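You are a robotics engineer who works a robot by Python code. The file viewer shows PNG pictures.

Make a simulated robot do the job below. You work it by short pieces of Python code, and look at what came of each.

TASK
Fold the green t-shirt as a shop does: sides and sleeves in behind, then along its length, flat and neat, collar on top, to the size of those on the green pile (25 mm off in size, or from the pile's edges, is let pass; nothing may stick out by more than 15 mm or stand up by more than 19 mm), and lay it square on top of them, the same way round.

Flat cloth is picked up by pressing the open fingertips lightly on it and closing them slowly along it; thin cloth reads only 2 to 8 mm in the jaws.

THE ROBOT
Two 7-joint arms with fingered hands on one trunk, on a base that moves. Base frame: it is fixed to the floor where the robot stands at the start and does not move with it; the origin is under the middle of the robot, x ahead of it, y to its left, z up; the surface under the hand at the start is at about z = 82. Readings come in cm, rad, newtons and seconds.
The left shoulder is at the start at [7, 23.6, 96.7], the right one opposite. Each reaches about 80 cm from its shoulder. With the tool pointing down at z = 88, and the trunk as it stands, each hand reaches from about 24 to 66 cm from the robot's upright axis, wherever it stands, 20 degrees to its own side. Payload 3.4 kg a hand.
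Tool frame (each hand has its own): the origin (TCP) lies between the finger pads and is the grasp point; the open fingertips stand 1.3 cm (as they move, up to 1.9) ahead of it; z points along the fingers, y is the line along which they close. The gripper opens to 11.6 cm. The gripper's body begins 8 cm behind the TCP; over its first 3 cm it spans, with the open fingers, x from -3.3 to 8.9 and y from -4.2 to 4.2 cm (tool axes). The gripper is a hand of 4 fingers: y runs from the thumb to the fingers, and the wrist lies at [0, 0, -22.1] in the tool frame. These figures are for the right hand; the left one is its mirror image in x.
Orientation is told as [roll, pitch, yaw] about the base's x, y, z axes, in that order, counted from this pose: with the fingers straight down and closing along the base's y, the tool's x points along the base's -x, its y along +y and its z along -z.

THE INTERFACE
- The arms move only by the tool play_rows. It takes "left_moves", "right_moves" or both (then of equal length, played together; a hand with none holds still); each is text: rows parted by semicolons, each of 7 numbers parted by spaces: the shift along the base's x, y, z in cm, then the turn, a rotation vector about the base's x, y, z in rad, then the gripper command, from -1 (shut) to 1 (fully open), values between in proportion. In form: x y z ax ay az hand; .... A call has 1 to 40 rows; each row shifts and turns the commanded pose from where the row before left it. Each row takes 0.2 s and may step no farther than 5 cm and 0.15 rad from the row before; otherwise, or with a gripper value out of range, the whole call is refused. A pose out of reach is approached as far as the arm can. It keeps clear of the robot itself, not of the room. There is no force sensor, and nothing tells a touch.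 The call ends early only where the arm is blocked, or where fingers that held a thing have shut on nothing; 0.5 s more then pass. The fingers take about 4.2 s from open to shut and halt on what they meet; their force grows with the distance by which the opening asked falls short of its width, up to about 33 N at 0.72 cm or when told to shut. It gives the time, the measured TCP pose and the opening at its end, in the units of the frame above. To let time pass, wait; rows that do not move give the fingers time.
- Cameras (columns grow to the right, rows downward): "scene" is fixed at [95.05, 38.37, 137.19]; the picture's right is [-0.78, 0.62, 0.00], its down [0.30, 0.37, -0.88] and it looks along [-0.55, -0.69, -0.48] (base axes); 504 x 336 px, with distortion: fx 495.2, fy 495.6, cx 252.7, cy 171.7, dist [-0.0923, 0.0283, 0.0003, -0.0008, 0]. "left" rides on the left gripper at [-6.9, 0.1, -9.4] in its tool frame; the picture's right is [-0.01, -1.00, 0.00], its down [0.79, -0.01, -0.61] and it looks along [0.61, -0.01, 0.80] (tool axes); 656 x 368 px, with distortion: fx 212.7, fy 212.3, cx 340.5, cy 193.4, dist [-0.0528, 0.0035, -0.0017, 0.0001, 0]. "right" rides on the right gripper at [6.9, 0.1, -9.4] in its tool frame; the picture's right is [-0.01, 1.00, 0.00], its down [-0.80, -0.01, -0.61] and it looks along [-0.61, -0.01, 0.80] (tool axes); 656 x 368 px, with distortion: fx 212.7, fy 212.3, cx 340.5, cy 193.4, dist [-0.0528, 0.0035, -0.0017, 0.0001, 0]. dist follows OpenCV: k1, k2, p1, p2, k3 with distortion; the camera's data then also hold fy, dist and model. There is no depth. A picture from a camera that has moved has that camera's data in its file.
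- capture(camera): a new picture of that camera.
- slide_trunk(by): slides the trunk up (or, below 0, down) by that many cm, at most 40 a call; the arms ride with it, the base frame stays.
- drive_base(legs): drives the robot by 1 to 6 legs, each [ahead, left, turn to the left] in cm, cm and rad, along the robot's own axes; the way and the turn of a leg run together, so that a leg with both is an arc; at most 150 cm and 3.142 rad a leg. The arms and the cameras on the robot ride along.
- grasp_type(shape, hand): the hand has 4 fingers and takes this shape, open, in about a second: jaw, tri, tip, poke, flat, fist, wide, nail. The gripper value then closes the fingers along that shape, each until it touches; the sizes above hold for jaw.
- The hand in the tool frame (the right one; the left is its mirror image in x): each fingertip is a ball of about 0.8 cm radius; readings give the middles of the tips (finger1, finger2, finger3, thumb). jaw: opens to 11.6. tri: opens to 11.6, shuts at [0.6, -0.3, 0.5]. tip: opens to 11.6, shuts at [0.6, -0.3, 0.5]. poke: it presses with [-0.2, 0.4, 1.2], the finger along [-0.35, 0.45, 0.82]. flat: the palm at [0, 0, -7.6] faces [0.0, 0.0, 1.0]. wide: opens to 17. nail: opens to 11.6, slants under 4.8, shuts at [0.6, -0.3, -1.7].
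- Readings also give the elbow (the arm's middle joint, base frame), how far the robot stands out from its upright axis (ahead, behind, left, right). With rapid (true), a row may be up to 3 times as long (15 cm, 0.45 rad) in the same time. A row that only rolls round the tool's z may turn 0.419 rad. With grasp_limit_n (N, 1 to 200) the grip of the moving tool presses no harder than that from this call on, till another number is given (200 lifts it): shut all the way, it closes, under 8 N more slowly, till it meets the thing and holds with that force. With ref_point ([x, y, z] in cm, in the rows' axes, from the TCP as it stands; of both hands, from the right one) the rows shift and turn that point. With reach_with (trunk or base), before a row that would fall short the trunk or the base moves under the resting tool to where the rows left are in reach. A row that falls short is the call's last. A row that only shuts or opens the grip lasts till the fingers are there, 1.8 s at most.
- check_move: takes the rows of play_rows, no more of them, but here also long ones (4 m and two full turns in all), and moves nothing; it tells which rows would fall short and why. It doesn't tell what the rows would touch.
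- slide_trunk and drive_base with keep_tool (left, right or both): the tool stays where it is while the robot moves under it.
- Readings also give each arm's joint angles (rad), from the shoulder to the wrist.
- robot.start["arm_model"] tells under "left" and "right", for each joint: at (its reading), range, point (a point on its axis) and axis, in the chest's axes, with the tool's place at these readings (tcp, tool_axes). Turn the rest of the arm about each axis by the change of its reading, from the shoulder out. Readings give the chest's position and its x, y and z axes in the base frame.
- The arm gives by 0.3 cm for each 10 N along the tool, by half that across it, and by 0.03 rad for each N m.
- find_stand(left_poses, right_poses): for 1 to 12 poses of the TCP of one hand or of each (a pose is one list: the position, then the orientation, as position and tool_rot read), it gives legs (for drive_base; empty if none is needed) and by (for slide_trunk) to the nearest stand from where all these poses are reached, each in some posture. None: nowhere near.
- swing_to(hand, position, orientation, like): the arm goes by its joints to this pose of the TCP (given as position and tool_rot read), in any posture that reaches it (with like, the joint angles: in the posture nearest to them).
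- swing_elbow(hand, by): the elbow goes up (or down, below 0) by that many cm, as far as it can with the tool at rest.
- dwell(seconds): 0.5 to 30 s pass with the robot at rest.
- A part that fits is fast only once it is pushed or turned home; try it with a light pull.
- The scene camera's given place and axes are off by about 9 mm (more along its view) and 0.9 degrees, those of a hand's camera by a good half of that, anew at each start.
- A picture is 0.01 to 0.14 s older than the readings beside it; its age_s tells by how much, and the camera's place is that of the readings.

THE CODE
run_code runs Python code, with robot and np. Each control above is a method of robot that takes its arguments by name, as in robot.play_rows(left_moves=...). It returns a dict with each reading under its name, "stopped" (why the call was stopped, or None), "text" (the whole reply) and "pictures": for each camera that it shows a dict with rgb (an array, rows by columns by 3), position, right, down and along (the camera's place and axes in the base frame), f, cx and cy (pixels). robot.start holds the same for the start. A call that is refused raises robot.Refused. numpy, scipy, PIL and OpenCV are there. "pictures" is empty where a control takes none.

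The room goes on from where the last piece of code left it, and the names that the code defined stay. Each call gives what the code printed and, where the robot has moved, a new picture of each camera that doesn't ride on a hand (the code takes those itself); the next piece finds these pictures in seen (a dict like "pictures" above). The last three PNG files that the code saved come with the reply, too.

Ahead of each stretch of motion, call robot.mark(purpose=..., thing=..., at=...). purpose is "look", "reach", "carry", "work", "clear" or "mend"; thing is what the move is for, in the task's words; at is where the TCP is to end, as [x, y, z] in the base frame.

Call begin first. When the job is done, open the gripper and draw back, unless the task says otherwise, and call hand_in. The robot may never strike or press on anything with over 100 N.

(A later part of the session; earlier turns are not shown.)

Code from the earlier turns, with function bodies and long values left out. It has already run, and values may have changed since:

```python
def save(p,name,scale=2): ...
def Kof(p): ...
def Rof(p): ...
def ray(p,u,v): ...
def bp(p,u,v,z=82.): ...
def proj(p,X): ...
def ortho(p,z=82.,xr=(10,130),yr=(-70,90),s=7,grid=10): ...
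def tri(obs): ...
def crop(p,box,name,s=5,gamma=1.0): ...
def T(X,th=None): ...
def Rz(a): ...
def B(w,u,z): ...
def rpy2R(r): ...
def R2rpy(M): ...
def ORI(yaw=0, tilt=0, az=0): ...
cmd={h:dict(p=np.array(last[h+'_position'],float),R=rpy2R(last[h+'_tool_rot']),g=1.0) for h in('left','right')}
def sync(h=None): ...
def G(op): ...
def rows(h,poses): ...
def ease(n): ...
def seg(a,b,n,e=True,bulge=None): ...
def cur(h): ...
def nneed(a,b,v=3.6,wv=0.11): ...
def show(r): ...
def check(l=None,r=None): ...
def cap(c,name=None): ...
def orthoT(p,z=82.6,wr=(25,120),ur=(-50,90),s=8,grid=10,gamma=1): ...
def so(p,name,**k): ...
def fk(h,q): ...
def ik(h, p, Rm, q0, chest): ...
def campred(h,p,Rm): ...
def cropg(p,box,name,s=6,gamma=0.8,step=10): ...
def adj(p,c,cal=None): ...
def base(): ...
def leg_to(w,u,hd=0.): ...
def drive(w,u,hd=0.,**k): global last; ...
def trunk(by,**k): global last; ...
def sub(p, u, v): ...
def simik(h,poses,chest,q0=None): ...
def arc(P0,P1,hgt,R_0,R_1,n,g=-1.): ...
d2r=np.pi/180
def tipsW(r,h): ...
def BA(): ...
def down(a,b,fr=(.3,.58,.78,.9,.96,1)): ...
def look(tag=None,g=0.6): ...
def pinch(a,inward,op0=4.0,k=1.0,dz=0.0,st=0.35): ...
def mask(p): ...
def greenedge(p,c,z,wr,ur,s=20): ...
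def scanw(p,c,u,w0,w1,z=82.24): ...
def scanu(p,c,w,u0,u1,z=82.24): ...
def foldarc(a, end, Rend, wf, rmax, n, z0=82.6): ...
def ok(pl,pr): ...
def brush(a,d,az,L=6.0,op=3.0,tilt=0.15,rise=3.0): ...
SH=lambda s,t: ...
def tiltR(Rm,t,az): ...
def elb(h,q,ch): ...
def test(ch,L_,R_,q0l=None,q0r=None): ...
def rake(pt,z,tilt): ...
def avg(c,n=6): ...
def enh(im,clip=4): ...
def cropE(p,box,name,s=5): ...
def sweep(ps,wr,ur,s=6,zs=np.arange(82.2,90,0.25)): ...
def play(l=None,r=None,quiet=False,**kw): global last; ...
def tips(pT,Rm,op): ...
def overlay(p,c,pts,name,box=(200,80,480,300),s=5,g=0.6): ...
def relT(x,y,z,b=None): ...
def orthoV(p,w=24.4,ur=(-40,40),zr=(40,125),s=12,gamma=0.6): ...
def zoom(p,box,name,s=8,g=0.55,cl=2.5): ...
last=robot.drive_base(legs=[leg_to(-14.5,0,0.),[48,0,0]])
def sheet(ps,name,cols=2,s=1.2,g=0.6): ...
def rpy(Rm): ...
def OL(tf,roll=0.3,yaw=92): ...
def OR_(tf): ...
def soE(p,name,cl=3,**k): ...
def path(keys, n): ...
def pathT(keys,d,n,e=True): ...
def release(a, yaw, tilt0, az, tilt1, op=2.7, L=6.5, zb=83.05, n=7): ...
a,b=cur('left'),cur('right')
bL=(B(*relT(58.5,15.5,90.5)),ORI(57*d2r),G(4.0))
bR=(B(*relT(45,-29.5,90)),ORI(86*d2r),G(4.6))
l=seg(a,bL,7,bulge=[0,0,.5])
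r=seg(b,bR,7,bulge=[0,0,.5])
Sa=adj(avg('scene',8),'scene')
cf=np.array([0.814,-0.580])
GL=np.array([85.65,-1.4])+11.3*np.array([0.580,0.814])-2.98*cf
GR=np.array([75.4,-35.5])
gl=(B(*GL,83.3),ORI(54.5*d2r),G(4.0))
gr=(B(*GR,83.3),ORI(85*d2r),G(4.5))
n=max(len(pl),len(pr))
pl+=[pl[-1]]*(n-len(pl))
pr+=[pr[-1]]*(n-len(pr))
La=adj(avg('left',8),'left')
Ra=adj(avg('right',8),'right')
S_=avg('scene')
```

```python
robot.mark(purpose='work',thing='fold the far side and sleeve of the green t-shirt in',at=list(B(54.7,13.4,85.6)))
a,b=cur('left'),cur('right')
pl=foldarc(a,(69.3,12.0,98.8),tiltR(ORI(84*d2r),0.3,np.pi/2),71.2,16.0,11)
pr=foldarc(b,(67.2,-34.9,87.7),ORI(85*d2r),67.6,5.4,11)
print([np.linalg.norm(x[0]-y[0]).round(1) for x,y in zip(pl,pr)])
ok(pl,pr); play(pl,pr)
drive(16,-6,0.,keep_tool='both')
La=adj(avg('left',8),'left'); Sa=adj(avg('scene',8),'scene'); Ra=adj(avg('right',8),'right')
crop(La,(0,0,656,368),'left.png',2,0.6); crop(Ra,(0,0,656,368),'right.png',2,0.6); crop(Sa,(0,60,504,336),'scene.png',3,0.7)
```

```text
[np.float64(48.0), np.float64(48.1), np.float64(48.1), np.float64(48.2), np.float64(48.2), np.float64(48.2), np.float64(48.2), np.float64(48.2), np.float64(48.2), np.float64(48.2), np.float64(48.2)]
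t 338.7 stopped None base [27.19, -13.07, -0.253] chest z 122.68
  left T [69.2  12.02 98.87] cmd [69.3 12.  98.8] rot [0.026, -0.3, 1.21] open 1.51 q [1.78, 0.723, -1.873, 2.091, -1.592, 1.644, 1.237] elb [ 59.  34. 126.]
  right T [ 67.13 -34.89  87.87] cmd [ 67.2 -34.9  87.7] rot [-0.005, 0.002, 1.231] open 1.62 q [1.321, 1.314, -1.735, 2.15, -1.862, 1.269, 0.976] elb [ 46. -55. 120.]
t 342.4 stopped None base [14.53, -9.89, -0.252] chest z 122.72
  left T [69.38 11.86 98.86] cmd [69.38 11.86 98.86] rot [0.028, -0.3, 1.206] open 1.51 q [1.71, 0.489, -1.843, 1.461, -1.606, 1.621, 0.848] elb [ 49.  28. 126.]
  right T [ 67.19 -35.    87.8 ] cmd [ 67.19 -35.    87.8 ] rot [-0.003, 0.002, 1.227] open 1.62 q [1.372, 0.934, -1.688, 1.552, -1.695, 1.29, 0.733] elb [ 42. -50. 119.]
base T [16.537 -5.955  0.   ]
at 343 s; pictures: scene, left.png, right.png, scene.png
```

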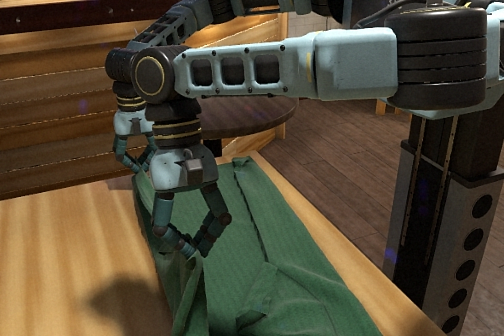

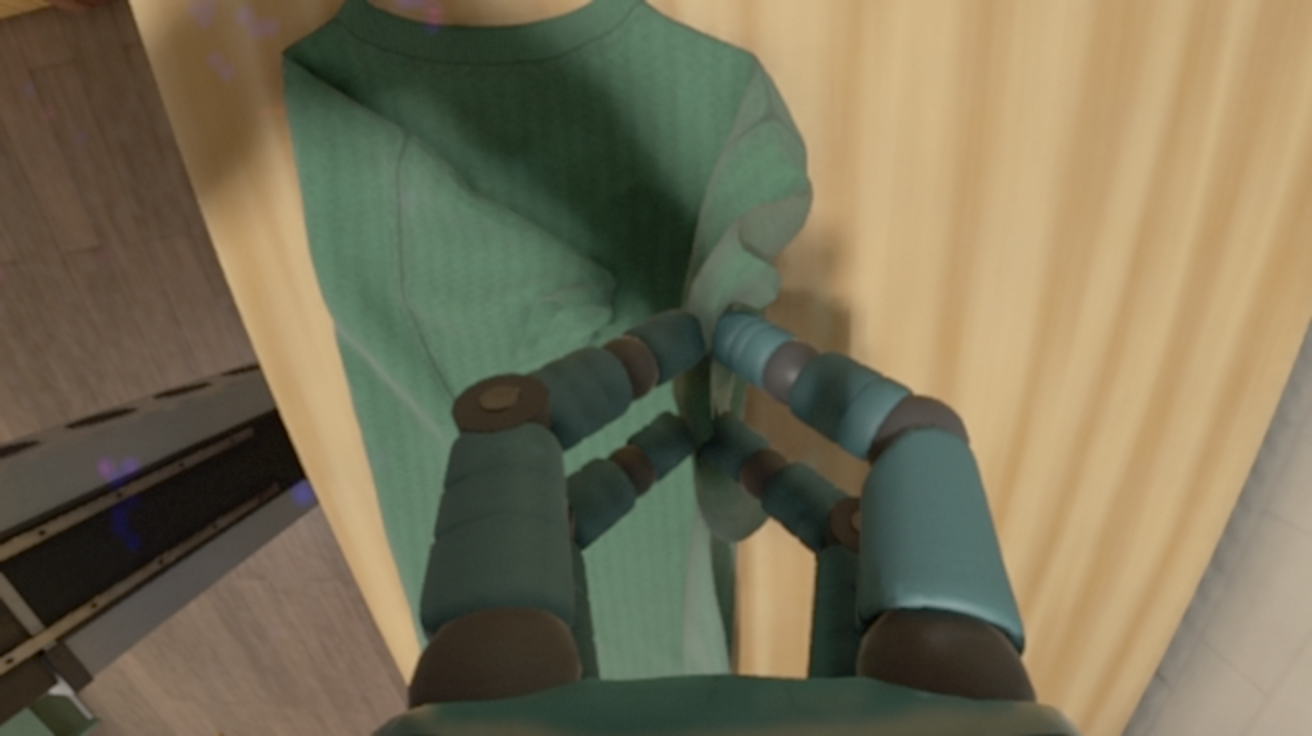

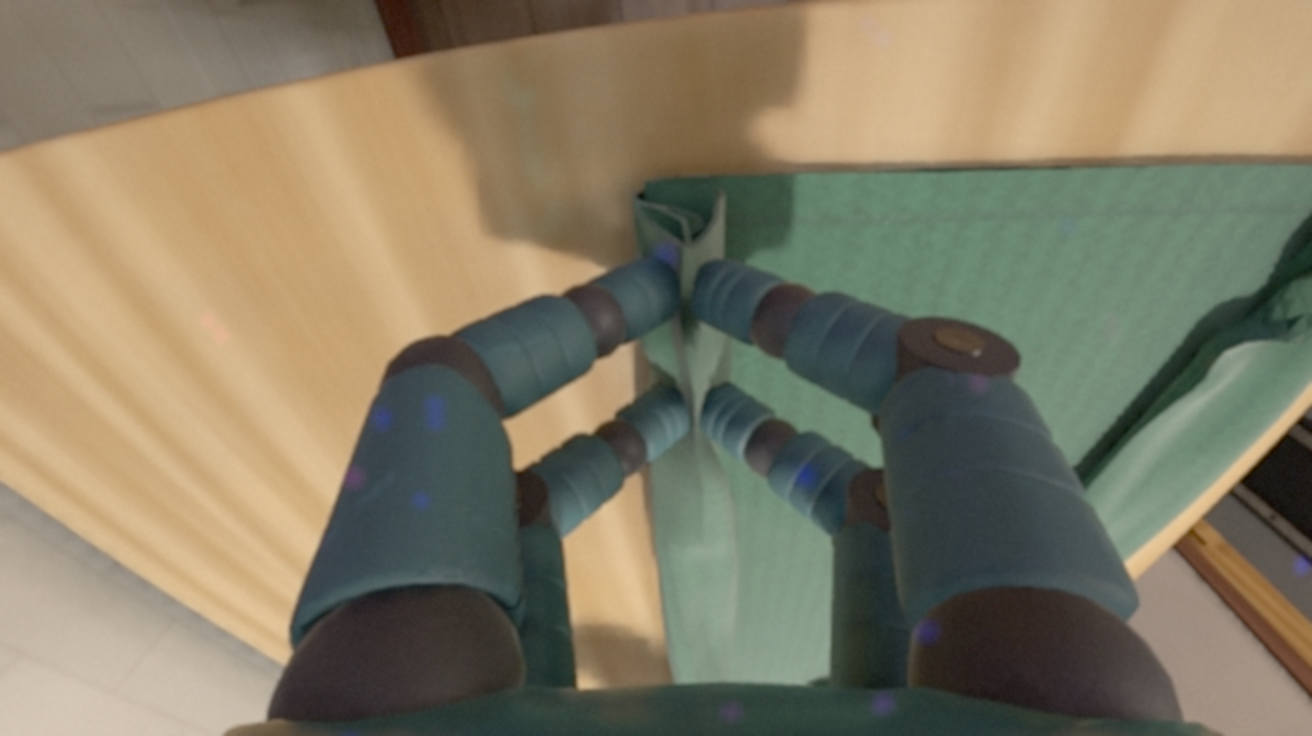

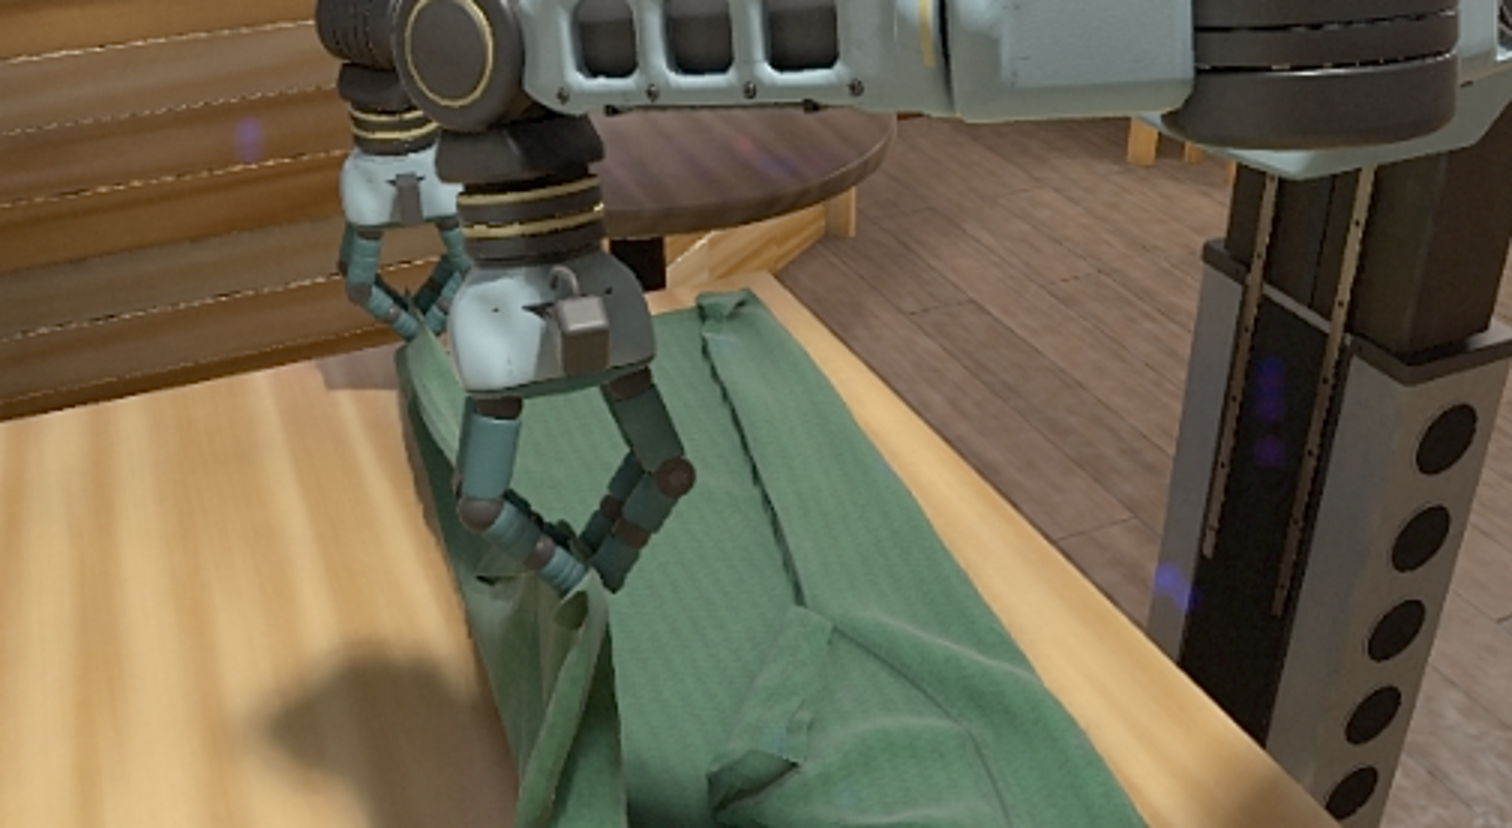

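```python
l,r,s=look()
```

```text
at 343 s; pictures: left.png, right.png, scene.png
```

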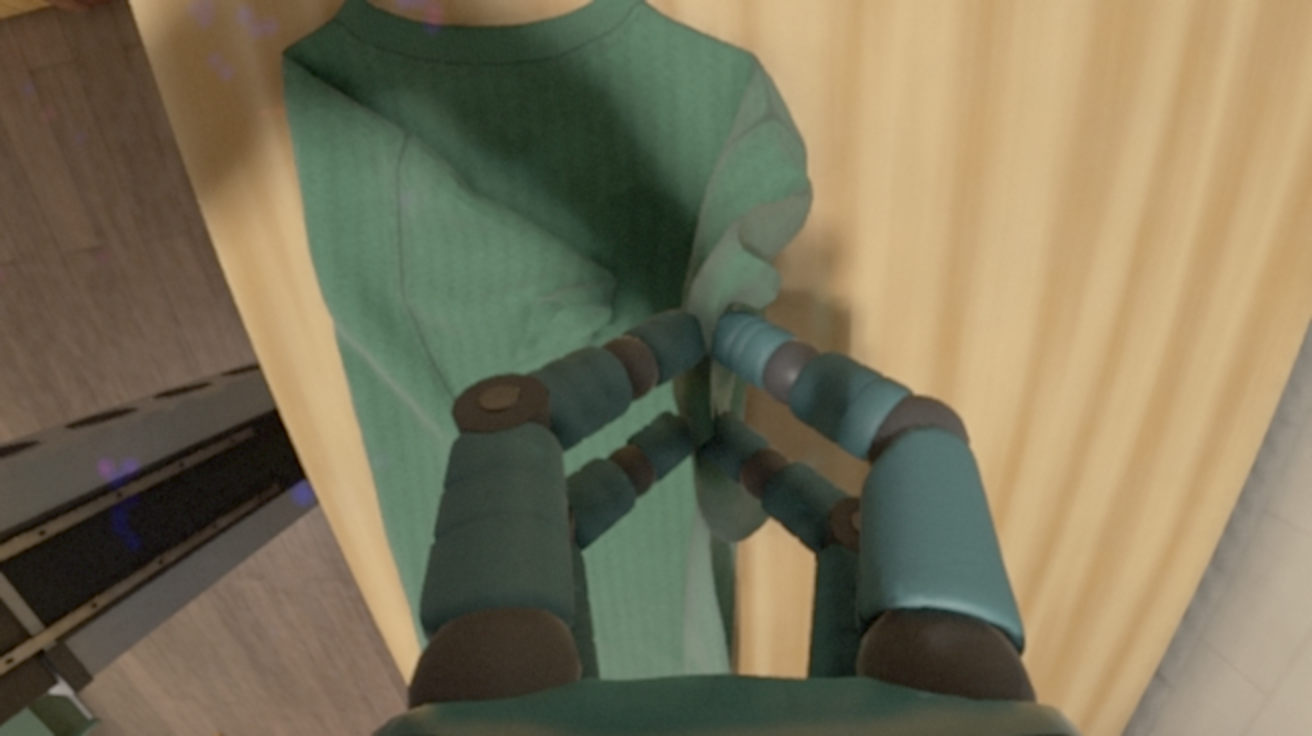

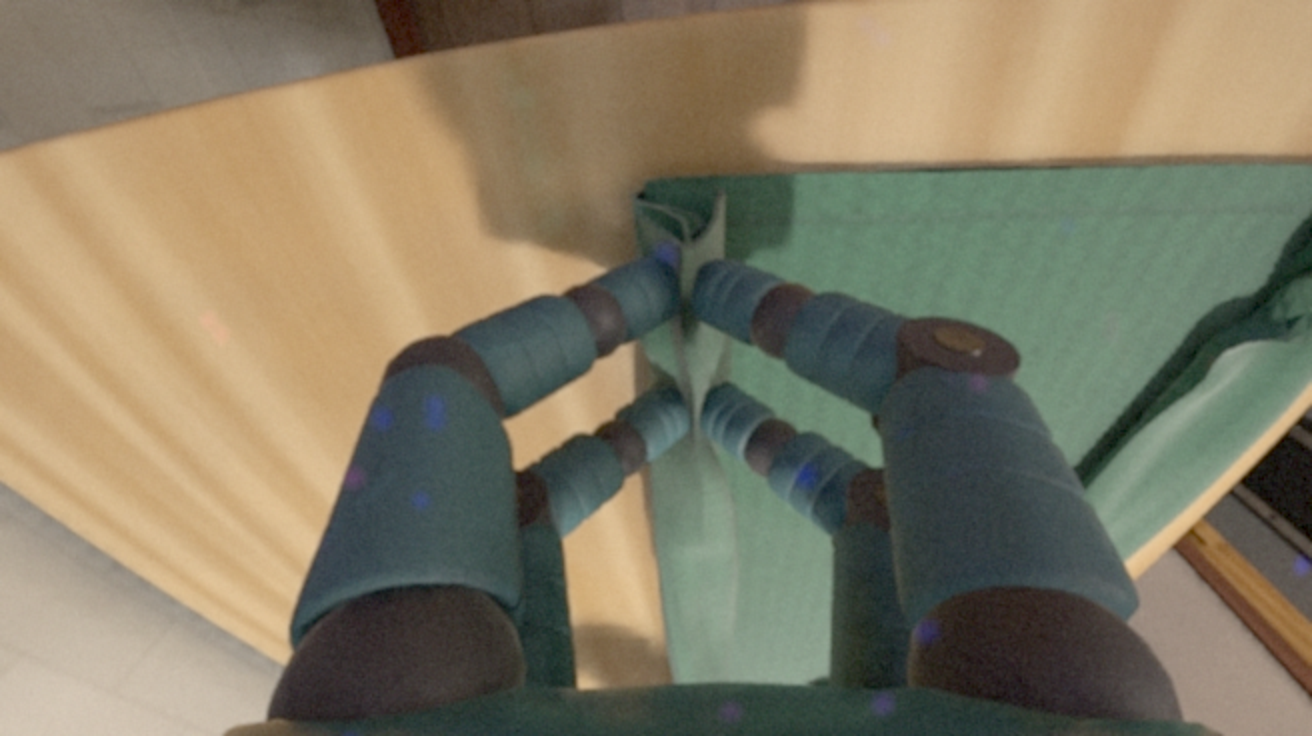

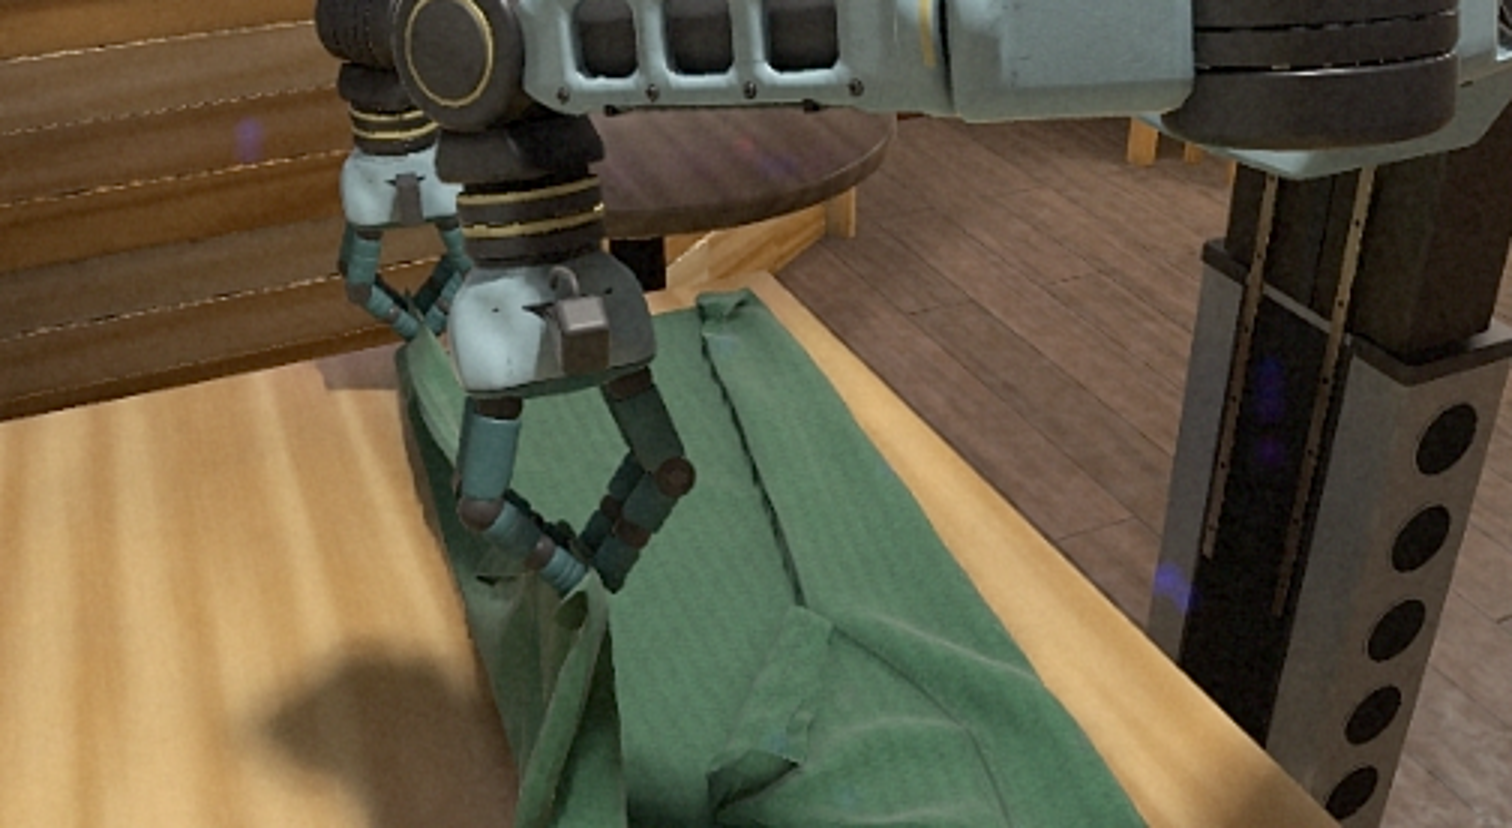

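```python
a=cur('left'); b=cur('right')
RL=tiltR(ORI(116*d2r),36*d2r,26*d2r); RR=tiltR(ORI(85*d2r),28*d2r,0)
pl=foldarc(a,(55.3,13.4,87.2),RL,71.2,16.8,14)
pr=foldarc(b,(62.9,-34.6,85.2),RR,67.6,5.3,14)
for x,y in zip(pl,pr): print(T(x[0]).round(1),T(y[0]).round(1))
ok(pl,pr)
robot.mark(purpose='work',thing='green t-shirt',at=[float(v) for v in pl[-1][0]])
play(pl,pr); l,r,s=look()
```

```text
[68.6 11.9 98.8] [ 67.  -35.   87.8]
[67.5 12.  98.7] [ 66.7 -35.   87.8]
[66.3 12.1 98.4] [ 66.4 -34.9  87.7]
[64.9 12.2 98. ] [ 66.  -34.9  87.6]
[63.4 12.4 97.4] [ 65.6 -34.9  87.5]
[61.8 12.5 96.5] [ 65.1 -34.8  87.3]
[60.4 12.6 95.4] [ 64.7 -34.8  87.1]
[59.1 12.8 94.2] [ 64.3 -34.8  86.8]
[57.9 12.9 92.9] [ 64.  -34.7  86.5]
[57.  13.  91.5] [ 63.7 -34.7  86.2]
[56.3 13.2 90.2] [ 63.4 -34.7  85.9]
[55.8 13.3 89. ] [ 63.2 -34.6  85.6]
[55.5 13.3 88. ] [ 63.  -34.6  85.4]
[55.3 13.4 87.2] [ 62.9 -34.6  85.2]
t 346.0 stopped None base [14.54, -9.89, -0.252] chest z 122.71
  left T [55.22 13.39 87.25] cmd [55.3 13.4 87.2] rot [-0.627, 0.002, 1.768] open 1.51 q [1.454, 0.785, -2.169, 2.337, -2.656, 1.545, 2.265] elb [ 44.  35. 119.]
  right T [ 62.88 -34.58  85.24] cmd [ 62.9 -34.6  85.2] rot [-0.49, -0.042, 1.244] open 1.6 q [1.203, 1.257, -1.78, 2.087, -2.473, 0.904, 1.276] elb [ 34. -55. 118.]
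at 346 s; pictures: scene, left.png, right.png, scene.png
```

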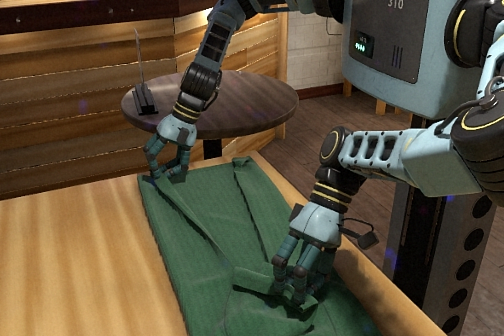

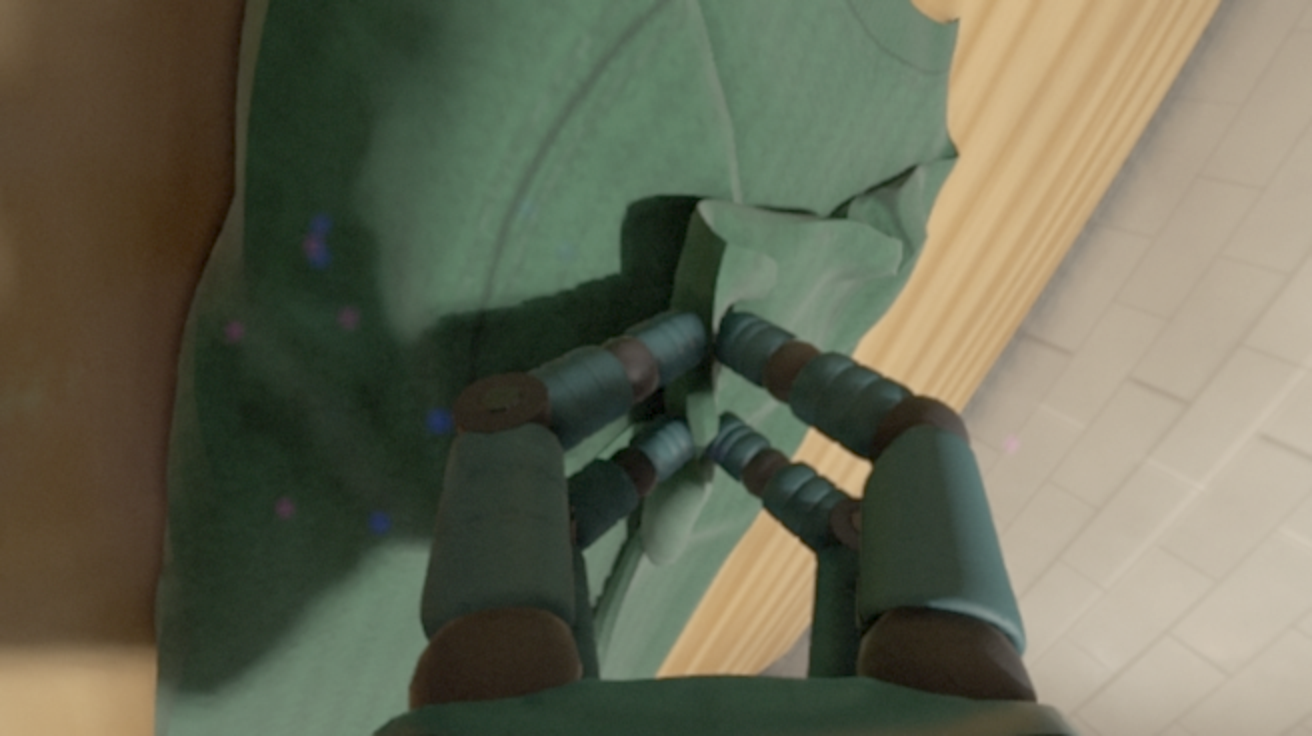

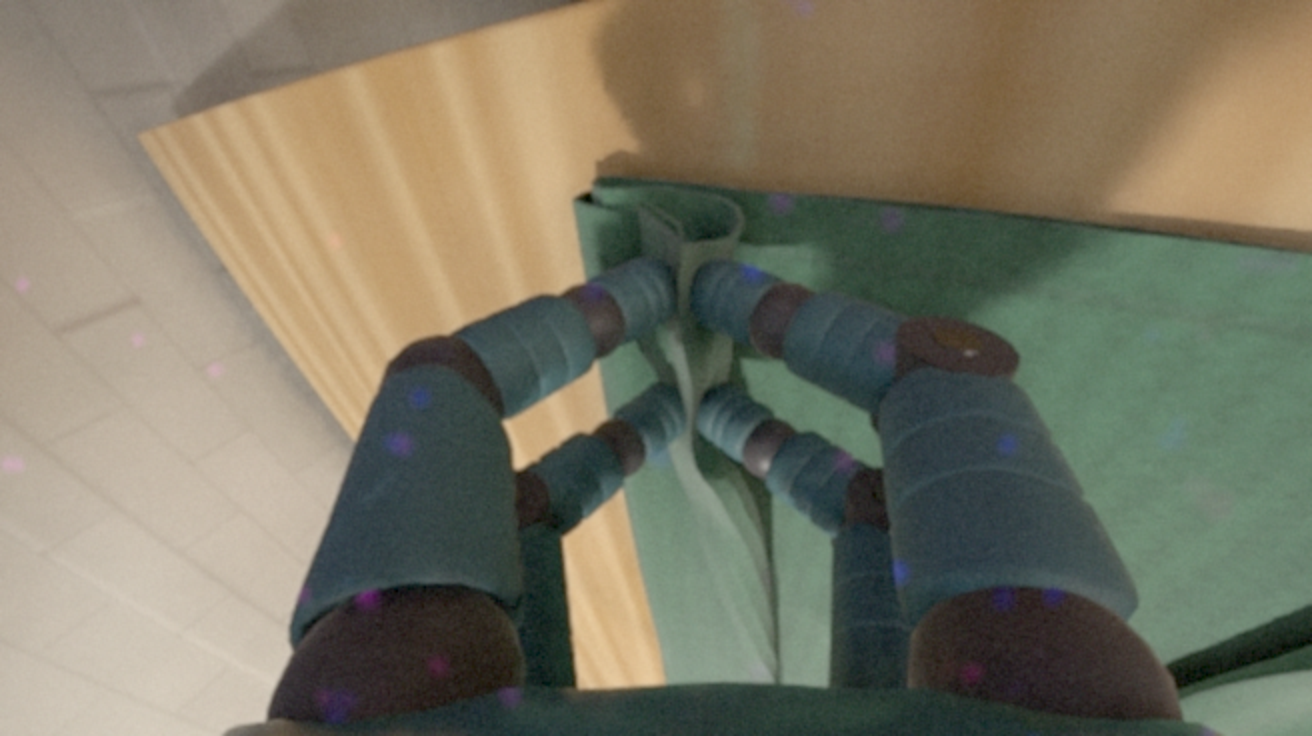

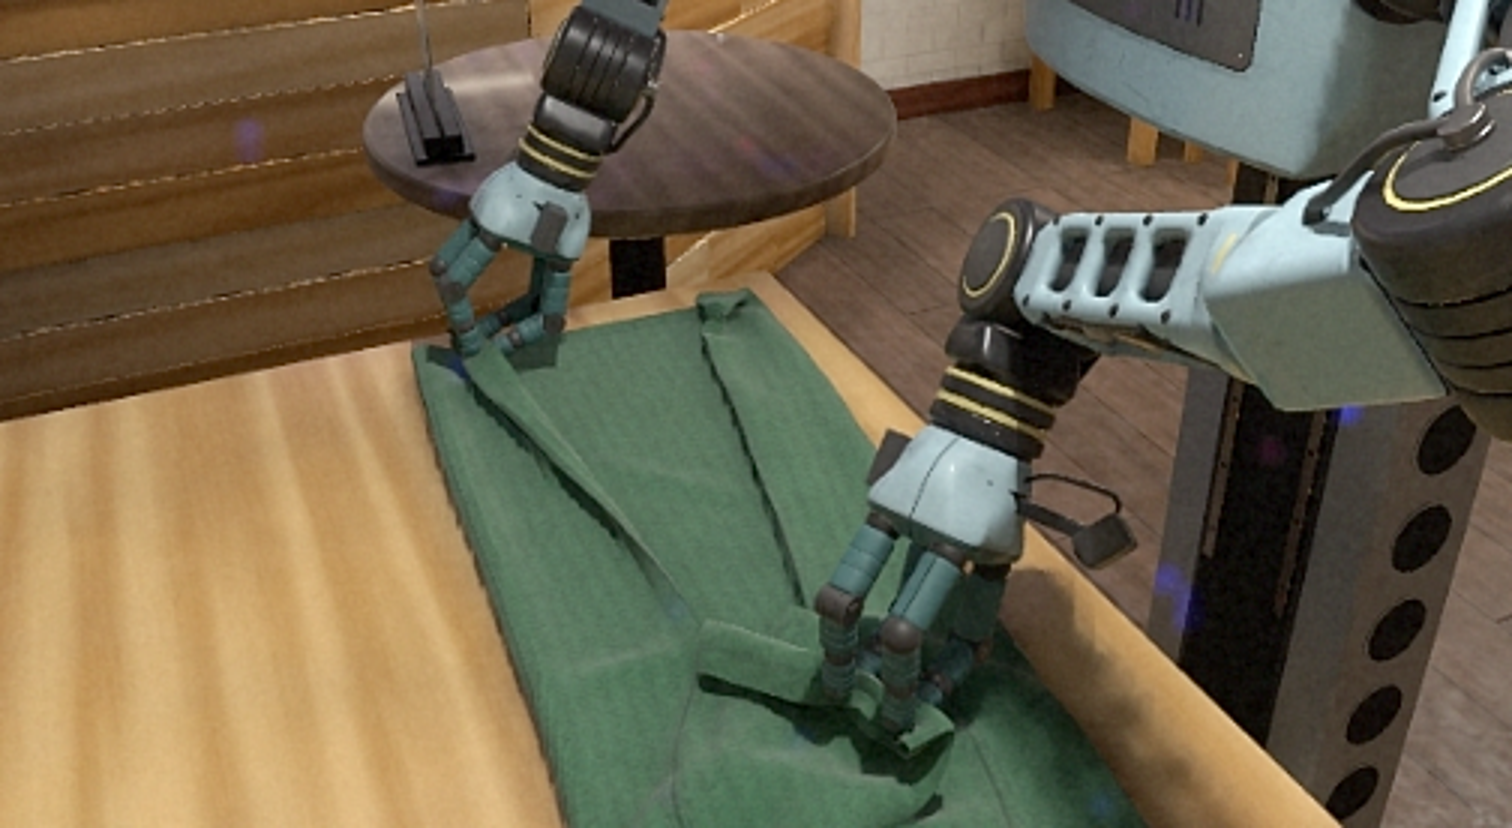

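```python
s=avg('scene'); l=avg('left'); r=avg('right')
sa,la,ra=adj(s,'scene'),adj(l,'left'),adj(r,'right')
so(sa,'o1.png',z=82.5,wr=(32,82),ur=(-45,25),s=16,grid=5,gamma=0.7)
so(la,'o2.png',z=82.5,wr=(32,82),ur=(-15,42),s=16,grid=5,gamma=0.6)
so(ra,'o3.png',z=82.5,wr=(35,80),ur=(-45,0),s=16,grid=5,gamma=0.6)
```

```text
at 346 s; pictures: o1.png, o2.png, o3.png
```

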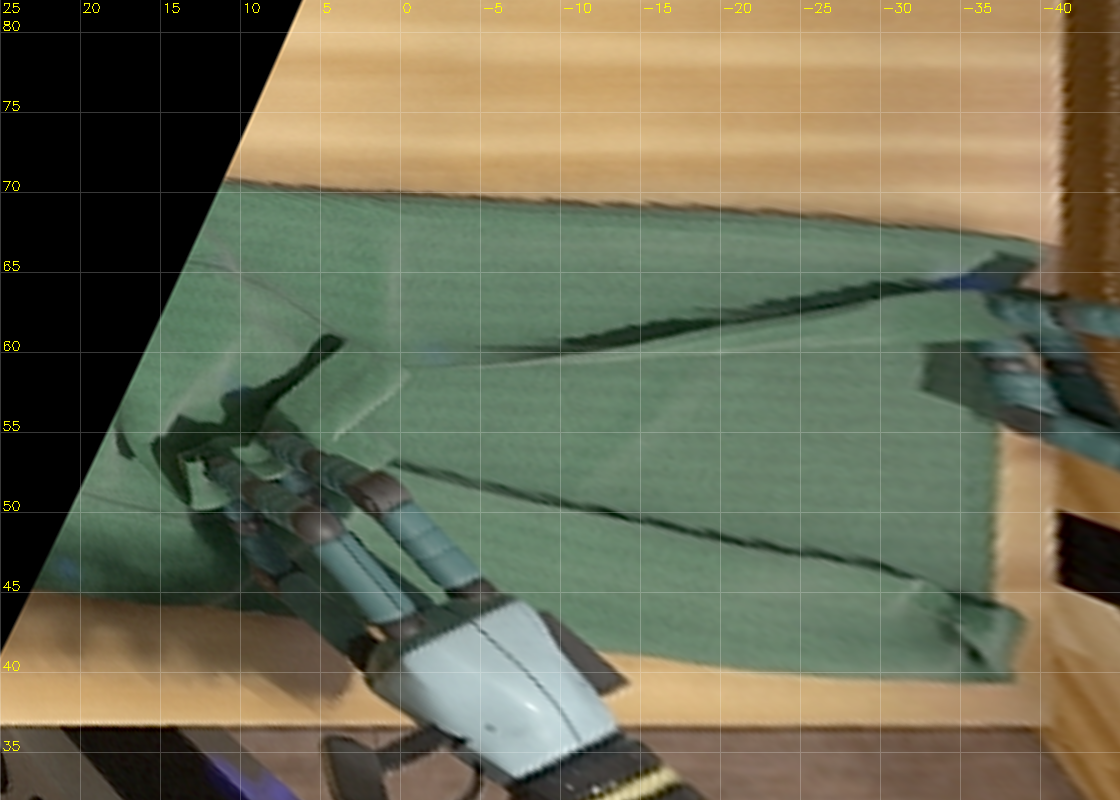

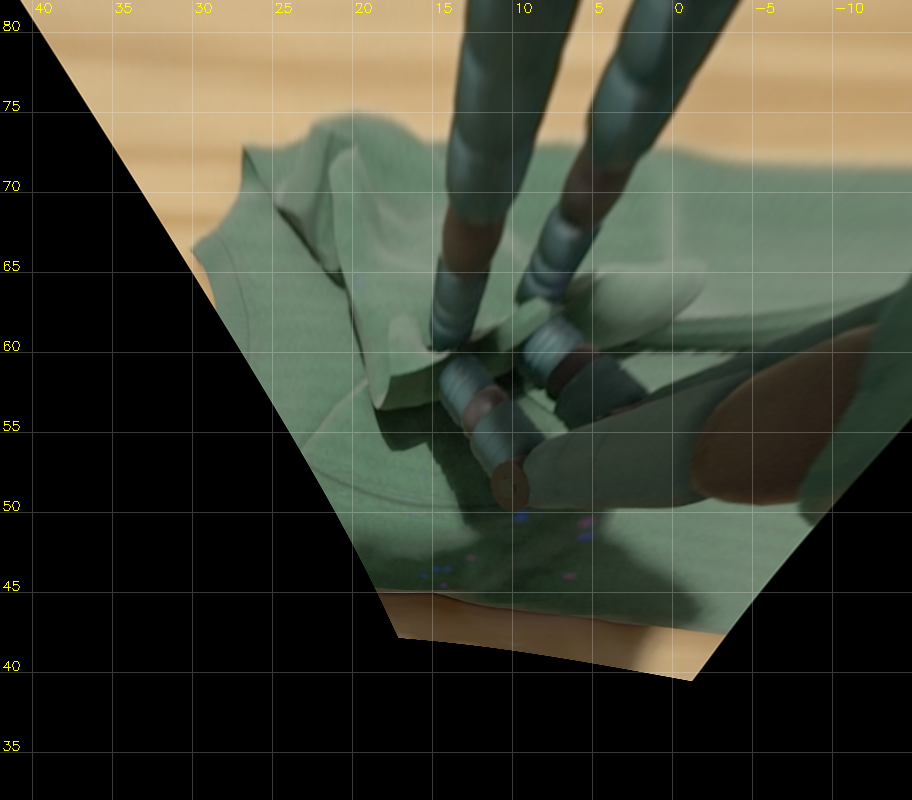

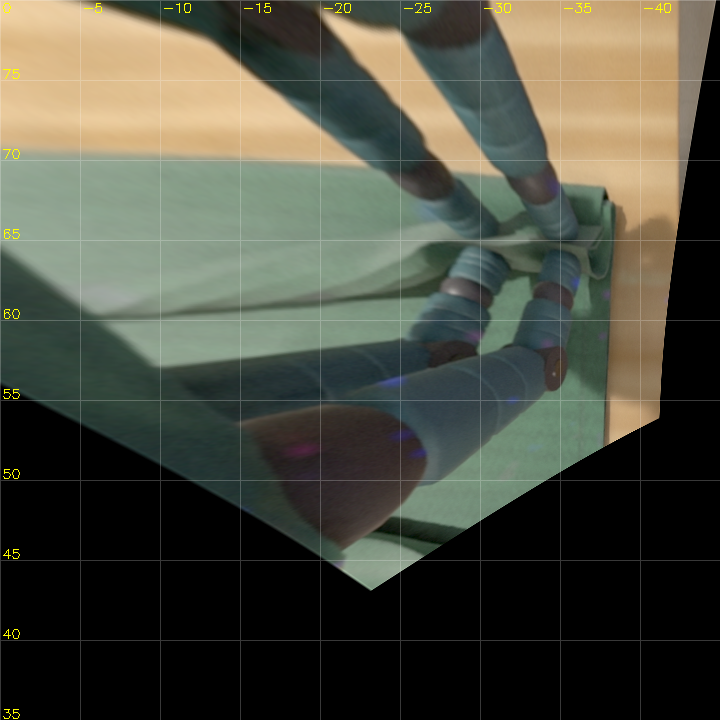

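```python
zoom(l,(320,40,500,200),'z1.png',s=7)
zoom(s,(200,250,360,336),'z2.png',s=8)
```

```text
at 346 s; pictures: z1.png, z2.png
```

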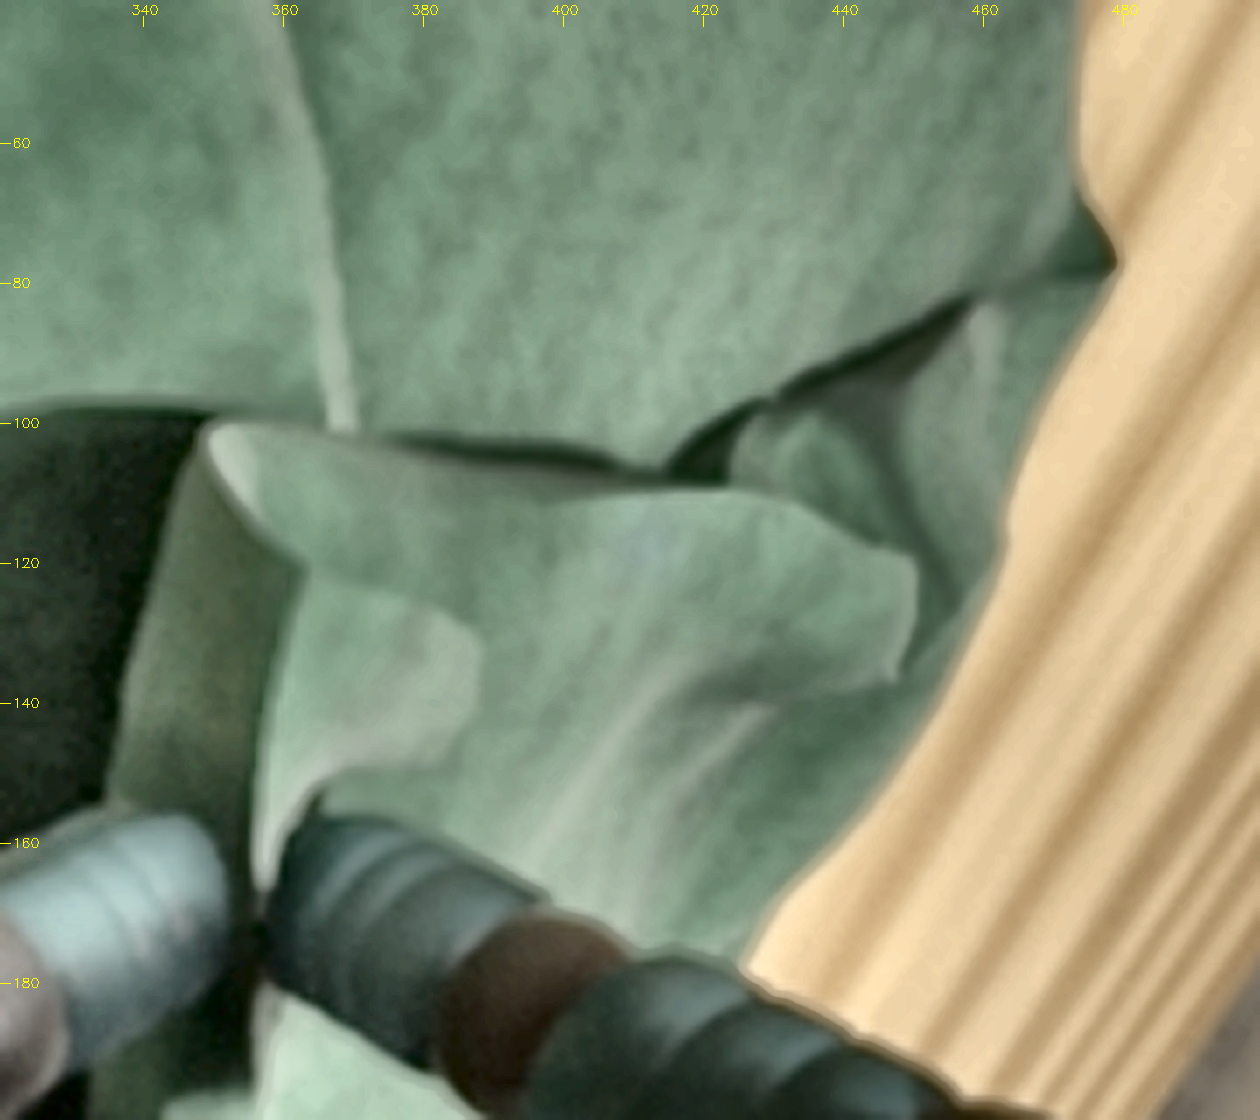

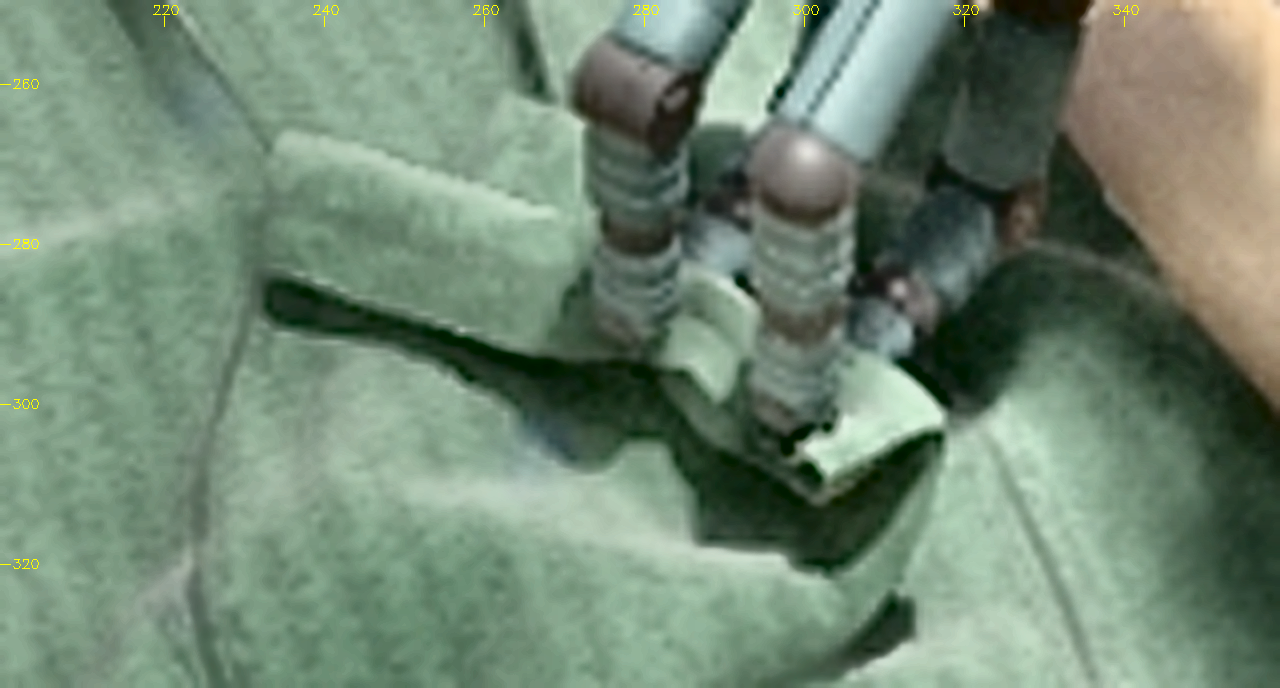

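```python
a=cur('left'); b=cur('right')
eL=(B(54.0,12.5,85.9),tiltR(ORI(127*d2r),37*d2r,37*d2r),-1.)
eR=(B(62.5,-34.6,84.7),tiltR(ORI(85*d2r),30*d2r,0),-1.)
pl=seg(a,eL,5); pr=seg(b,eR,5)
ok(pl,pr); play(pl,pr); l1=l; l,r,s=look(); l=avg('left'); zoom(l,(320,40,520,220),'z1.png',s=6)
```

```text
t 347.7 stopped None base [14.54, -9.89, -0.252] chest z 122.71
  left T [53.97 12.46 85.99] cmd [54.  12.5 85.9] rot [-0.648, -0.005, 1.965] open 1.5 q [1.339, 0.654, -2.089, 2.25, -2.581, 1.707, 2.454] elb [ 46.  32. 116.]
  right T [ 62.46 -34.61  84.72] cmd [ 62.5 -34.6  84.7] rot [-0.518, -0.04, 1.246] open 1.6 q [1.173, 1.265, -1.785, 2.103, -2.555, 0.892, 1.328] elb [ 33. -55. 118.]
at 348 s; pictures: scene, right.png, scene.png, z1.png
```

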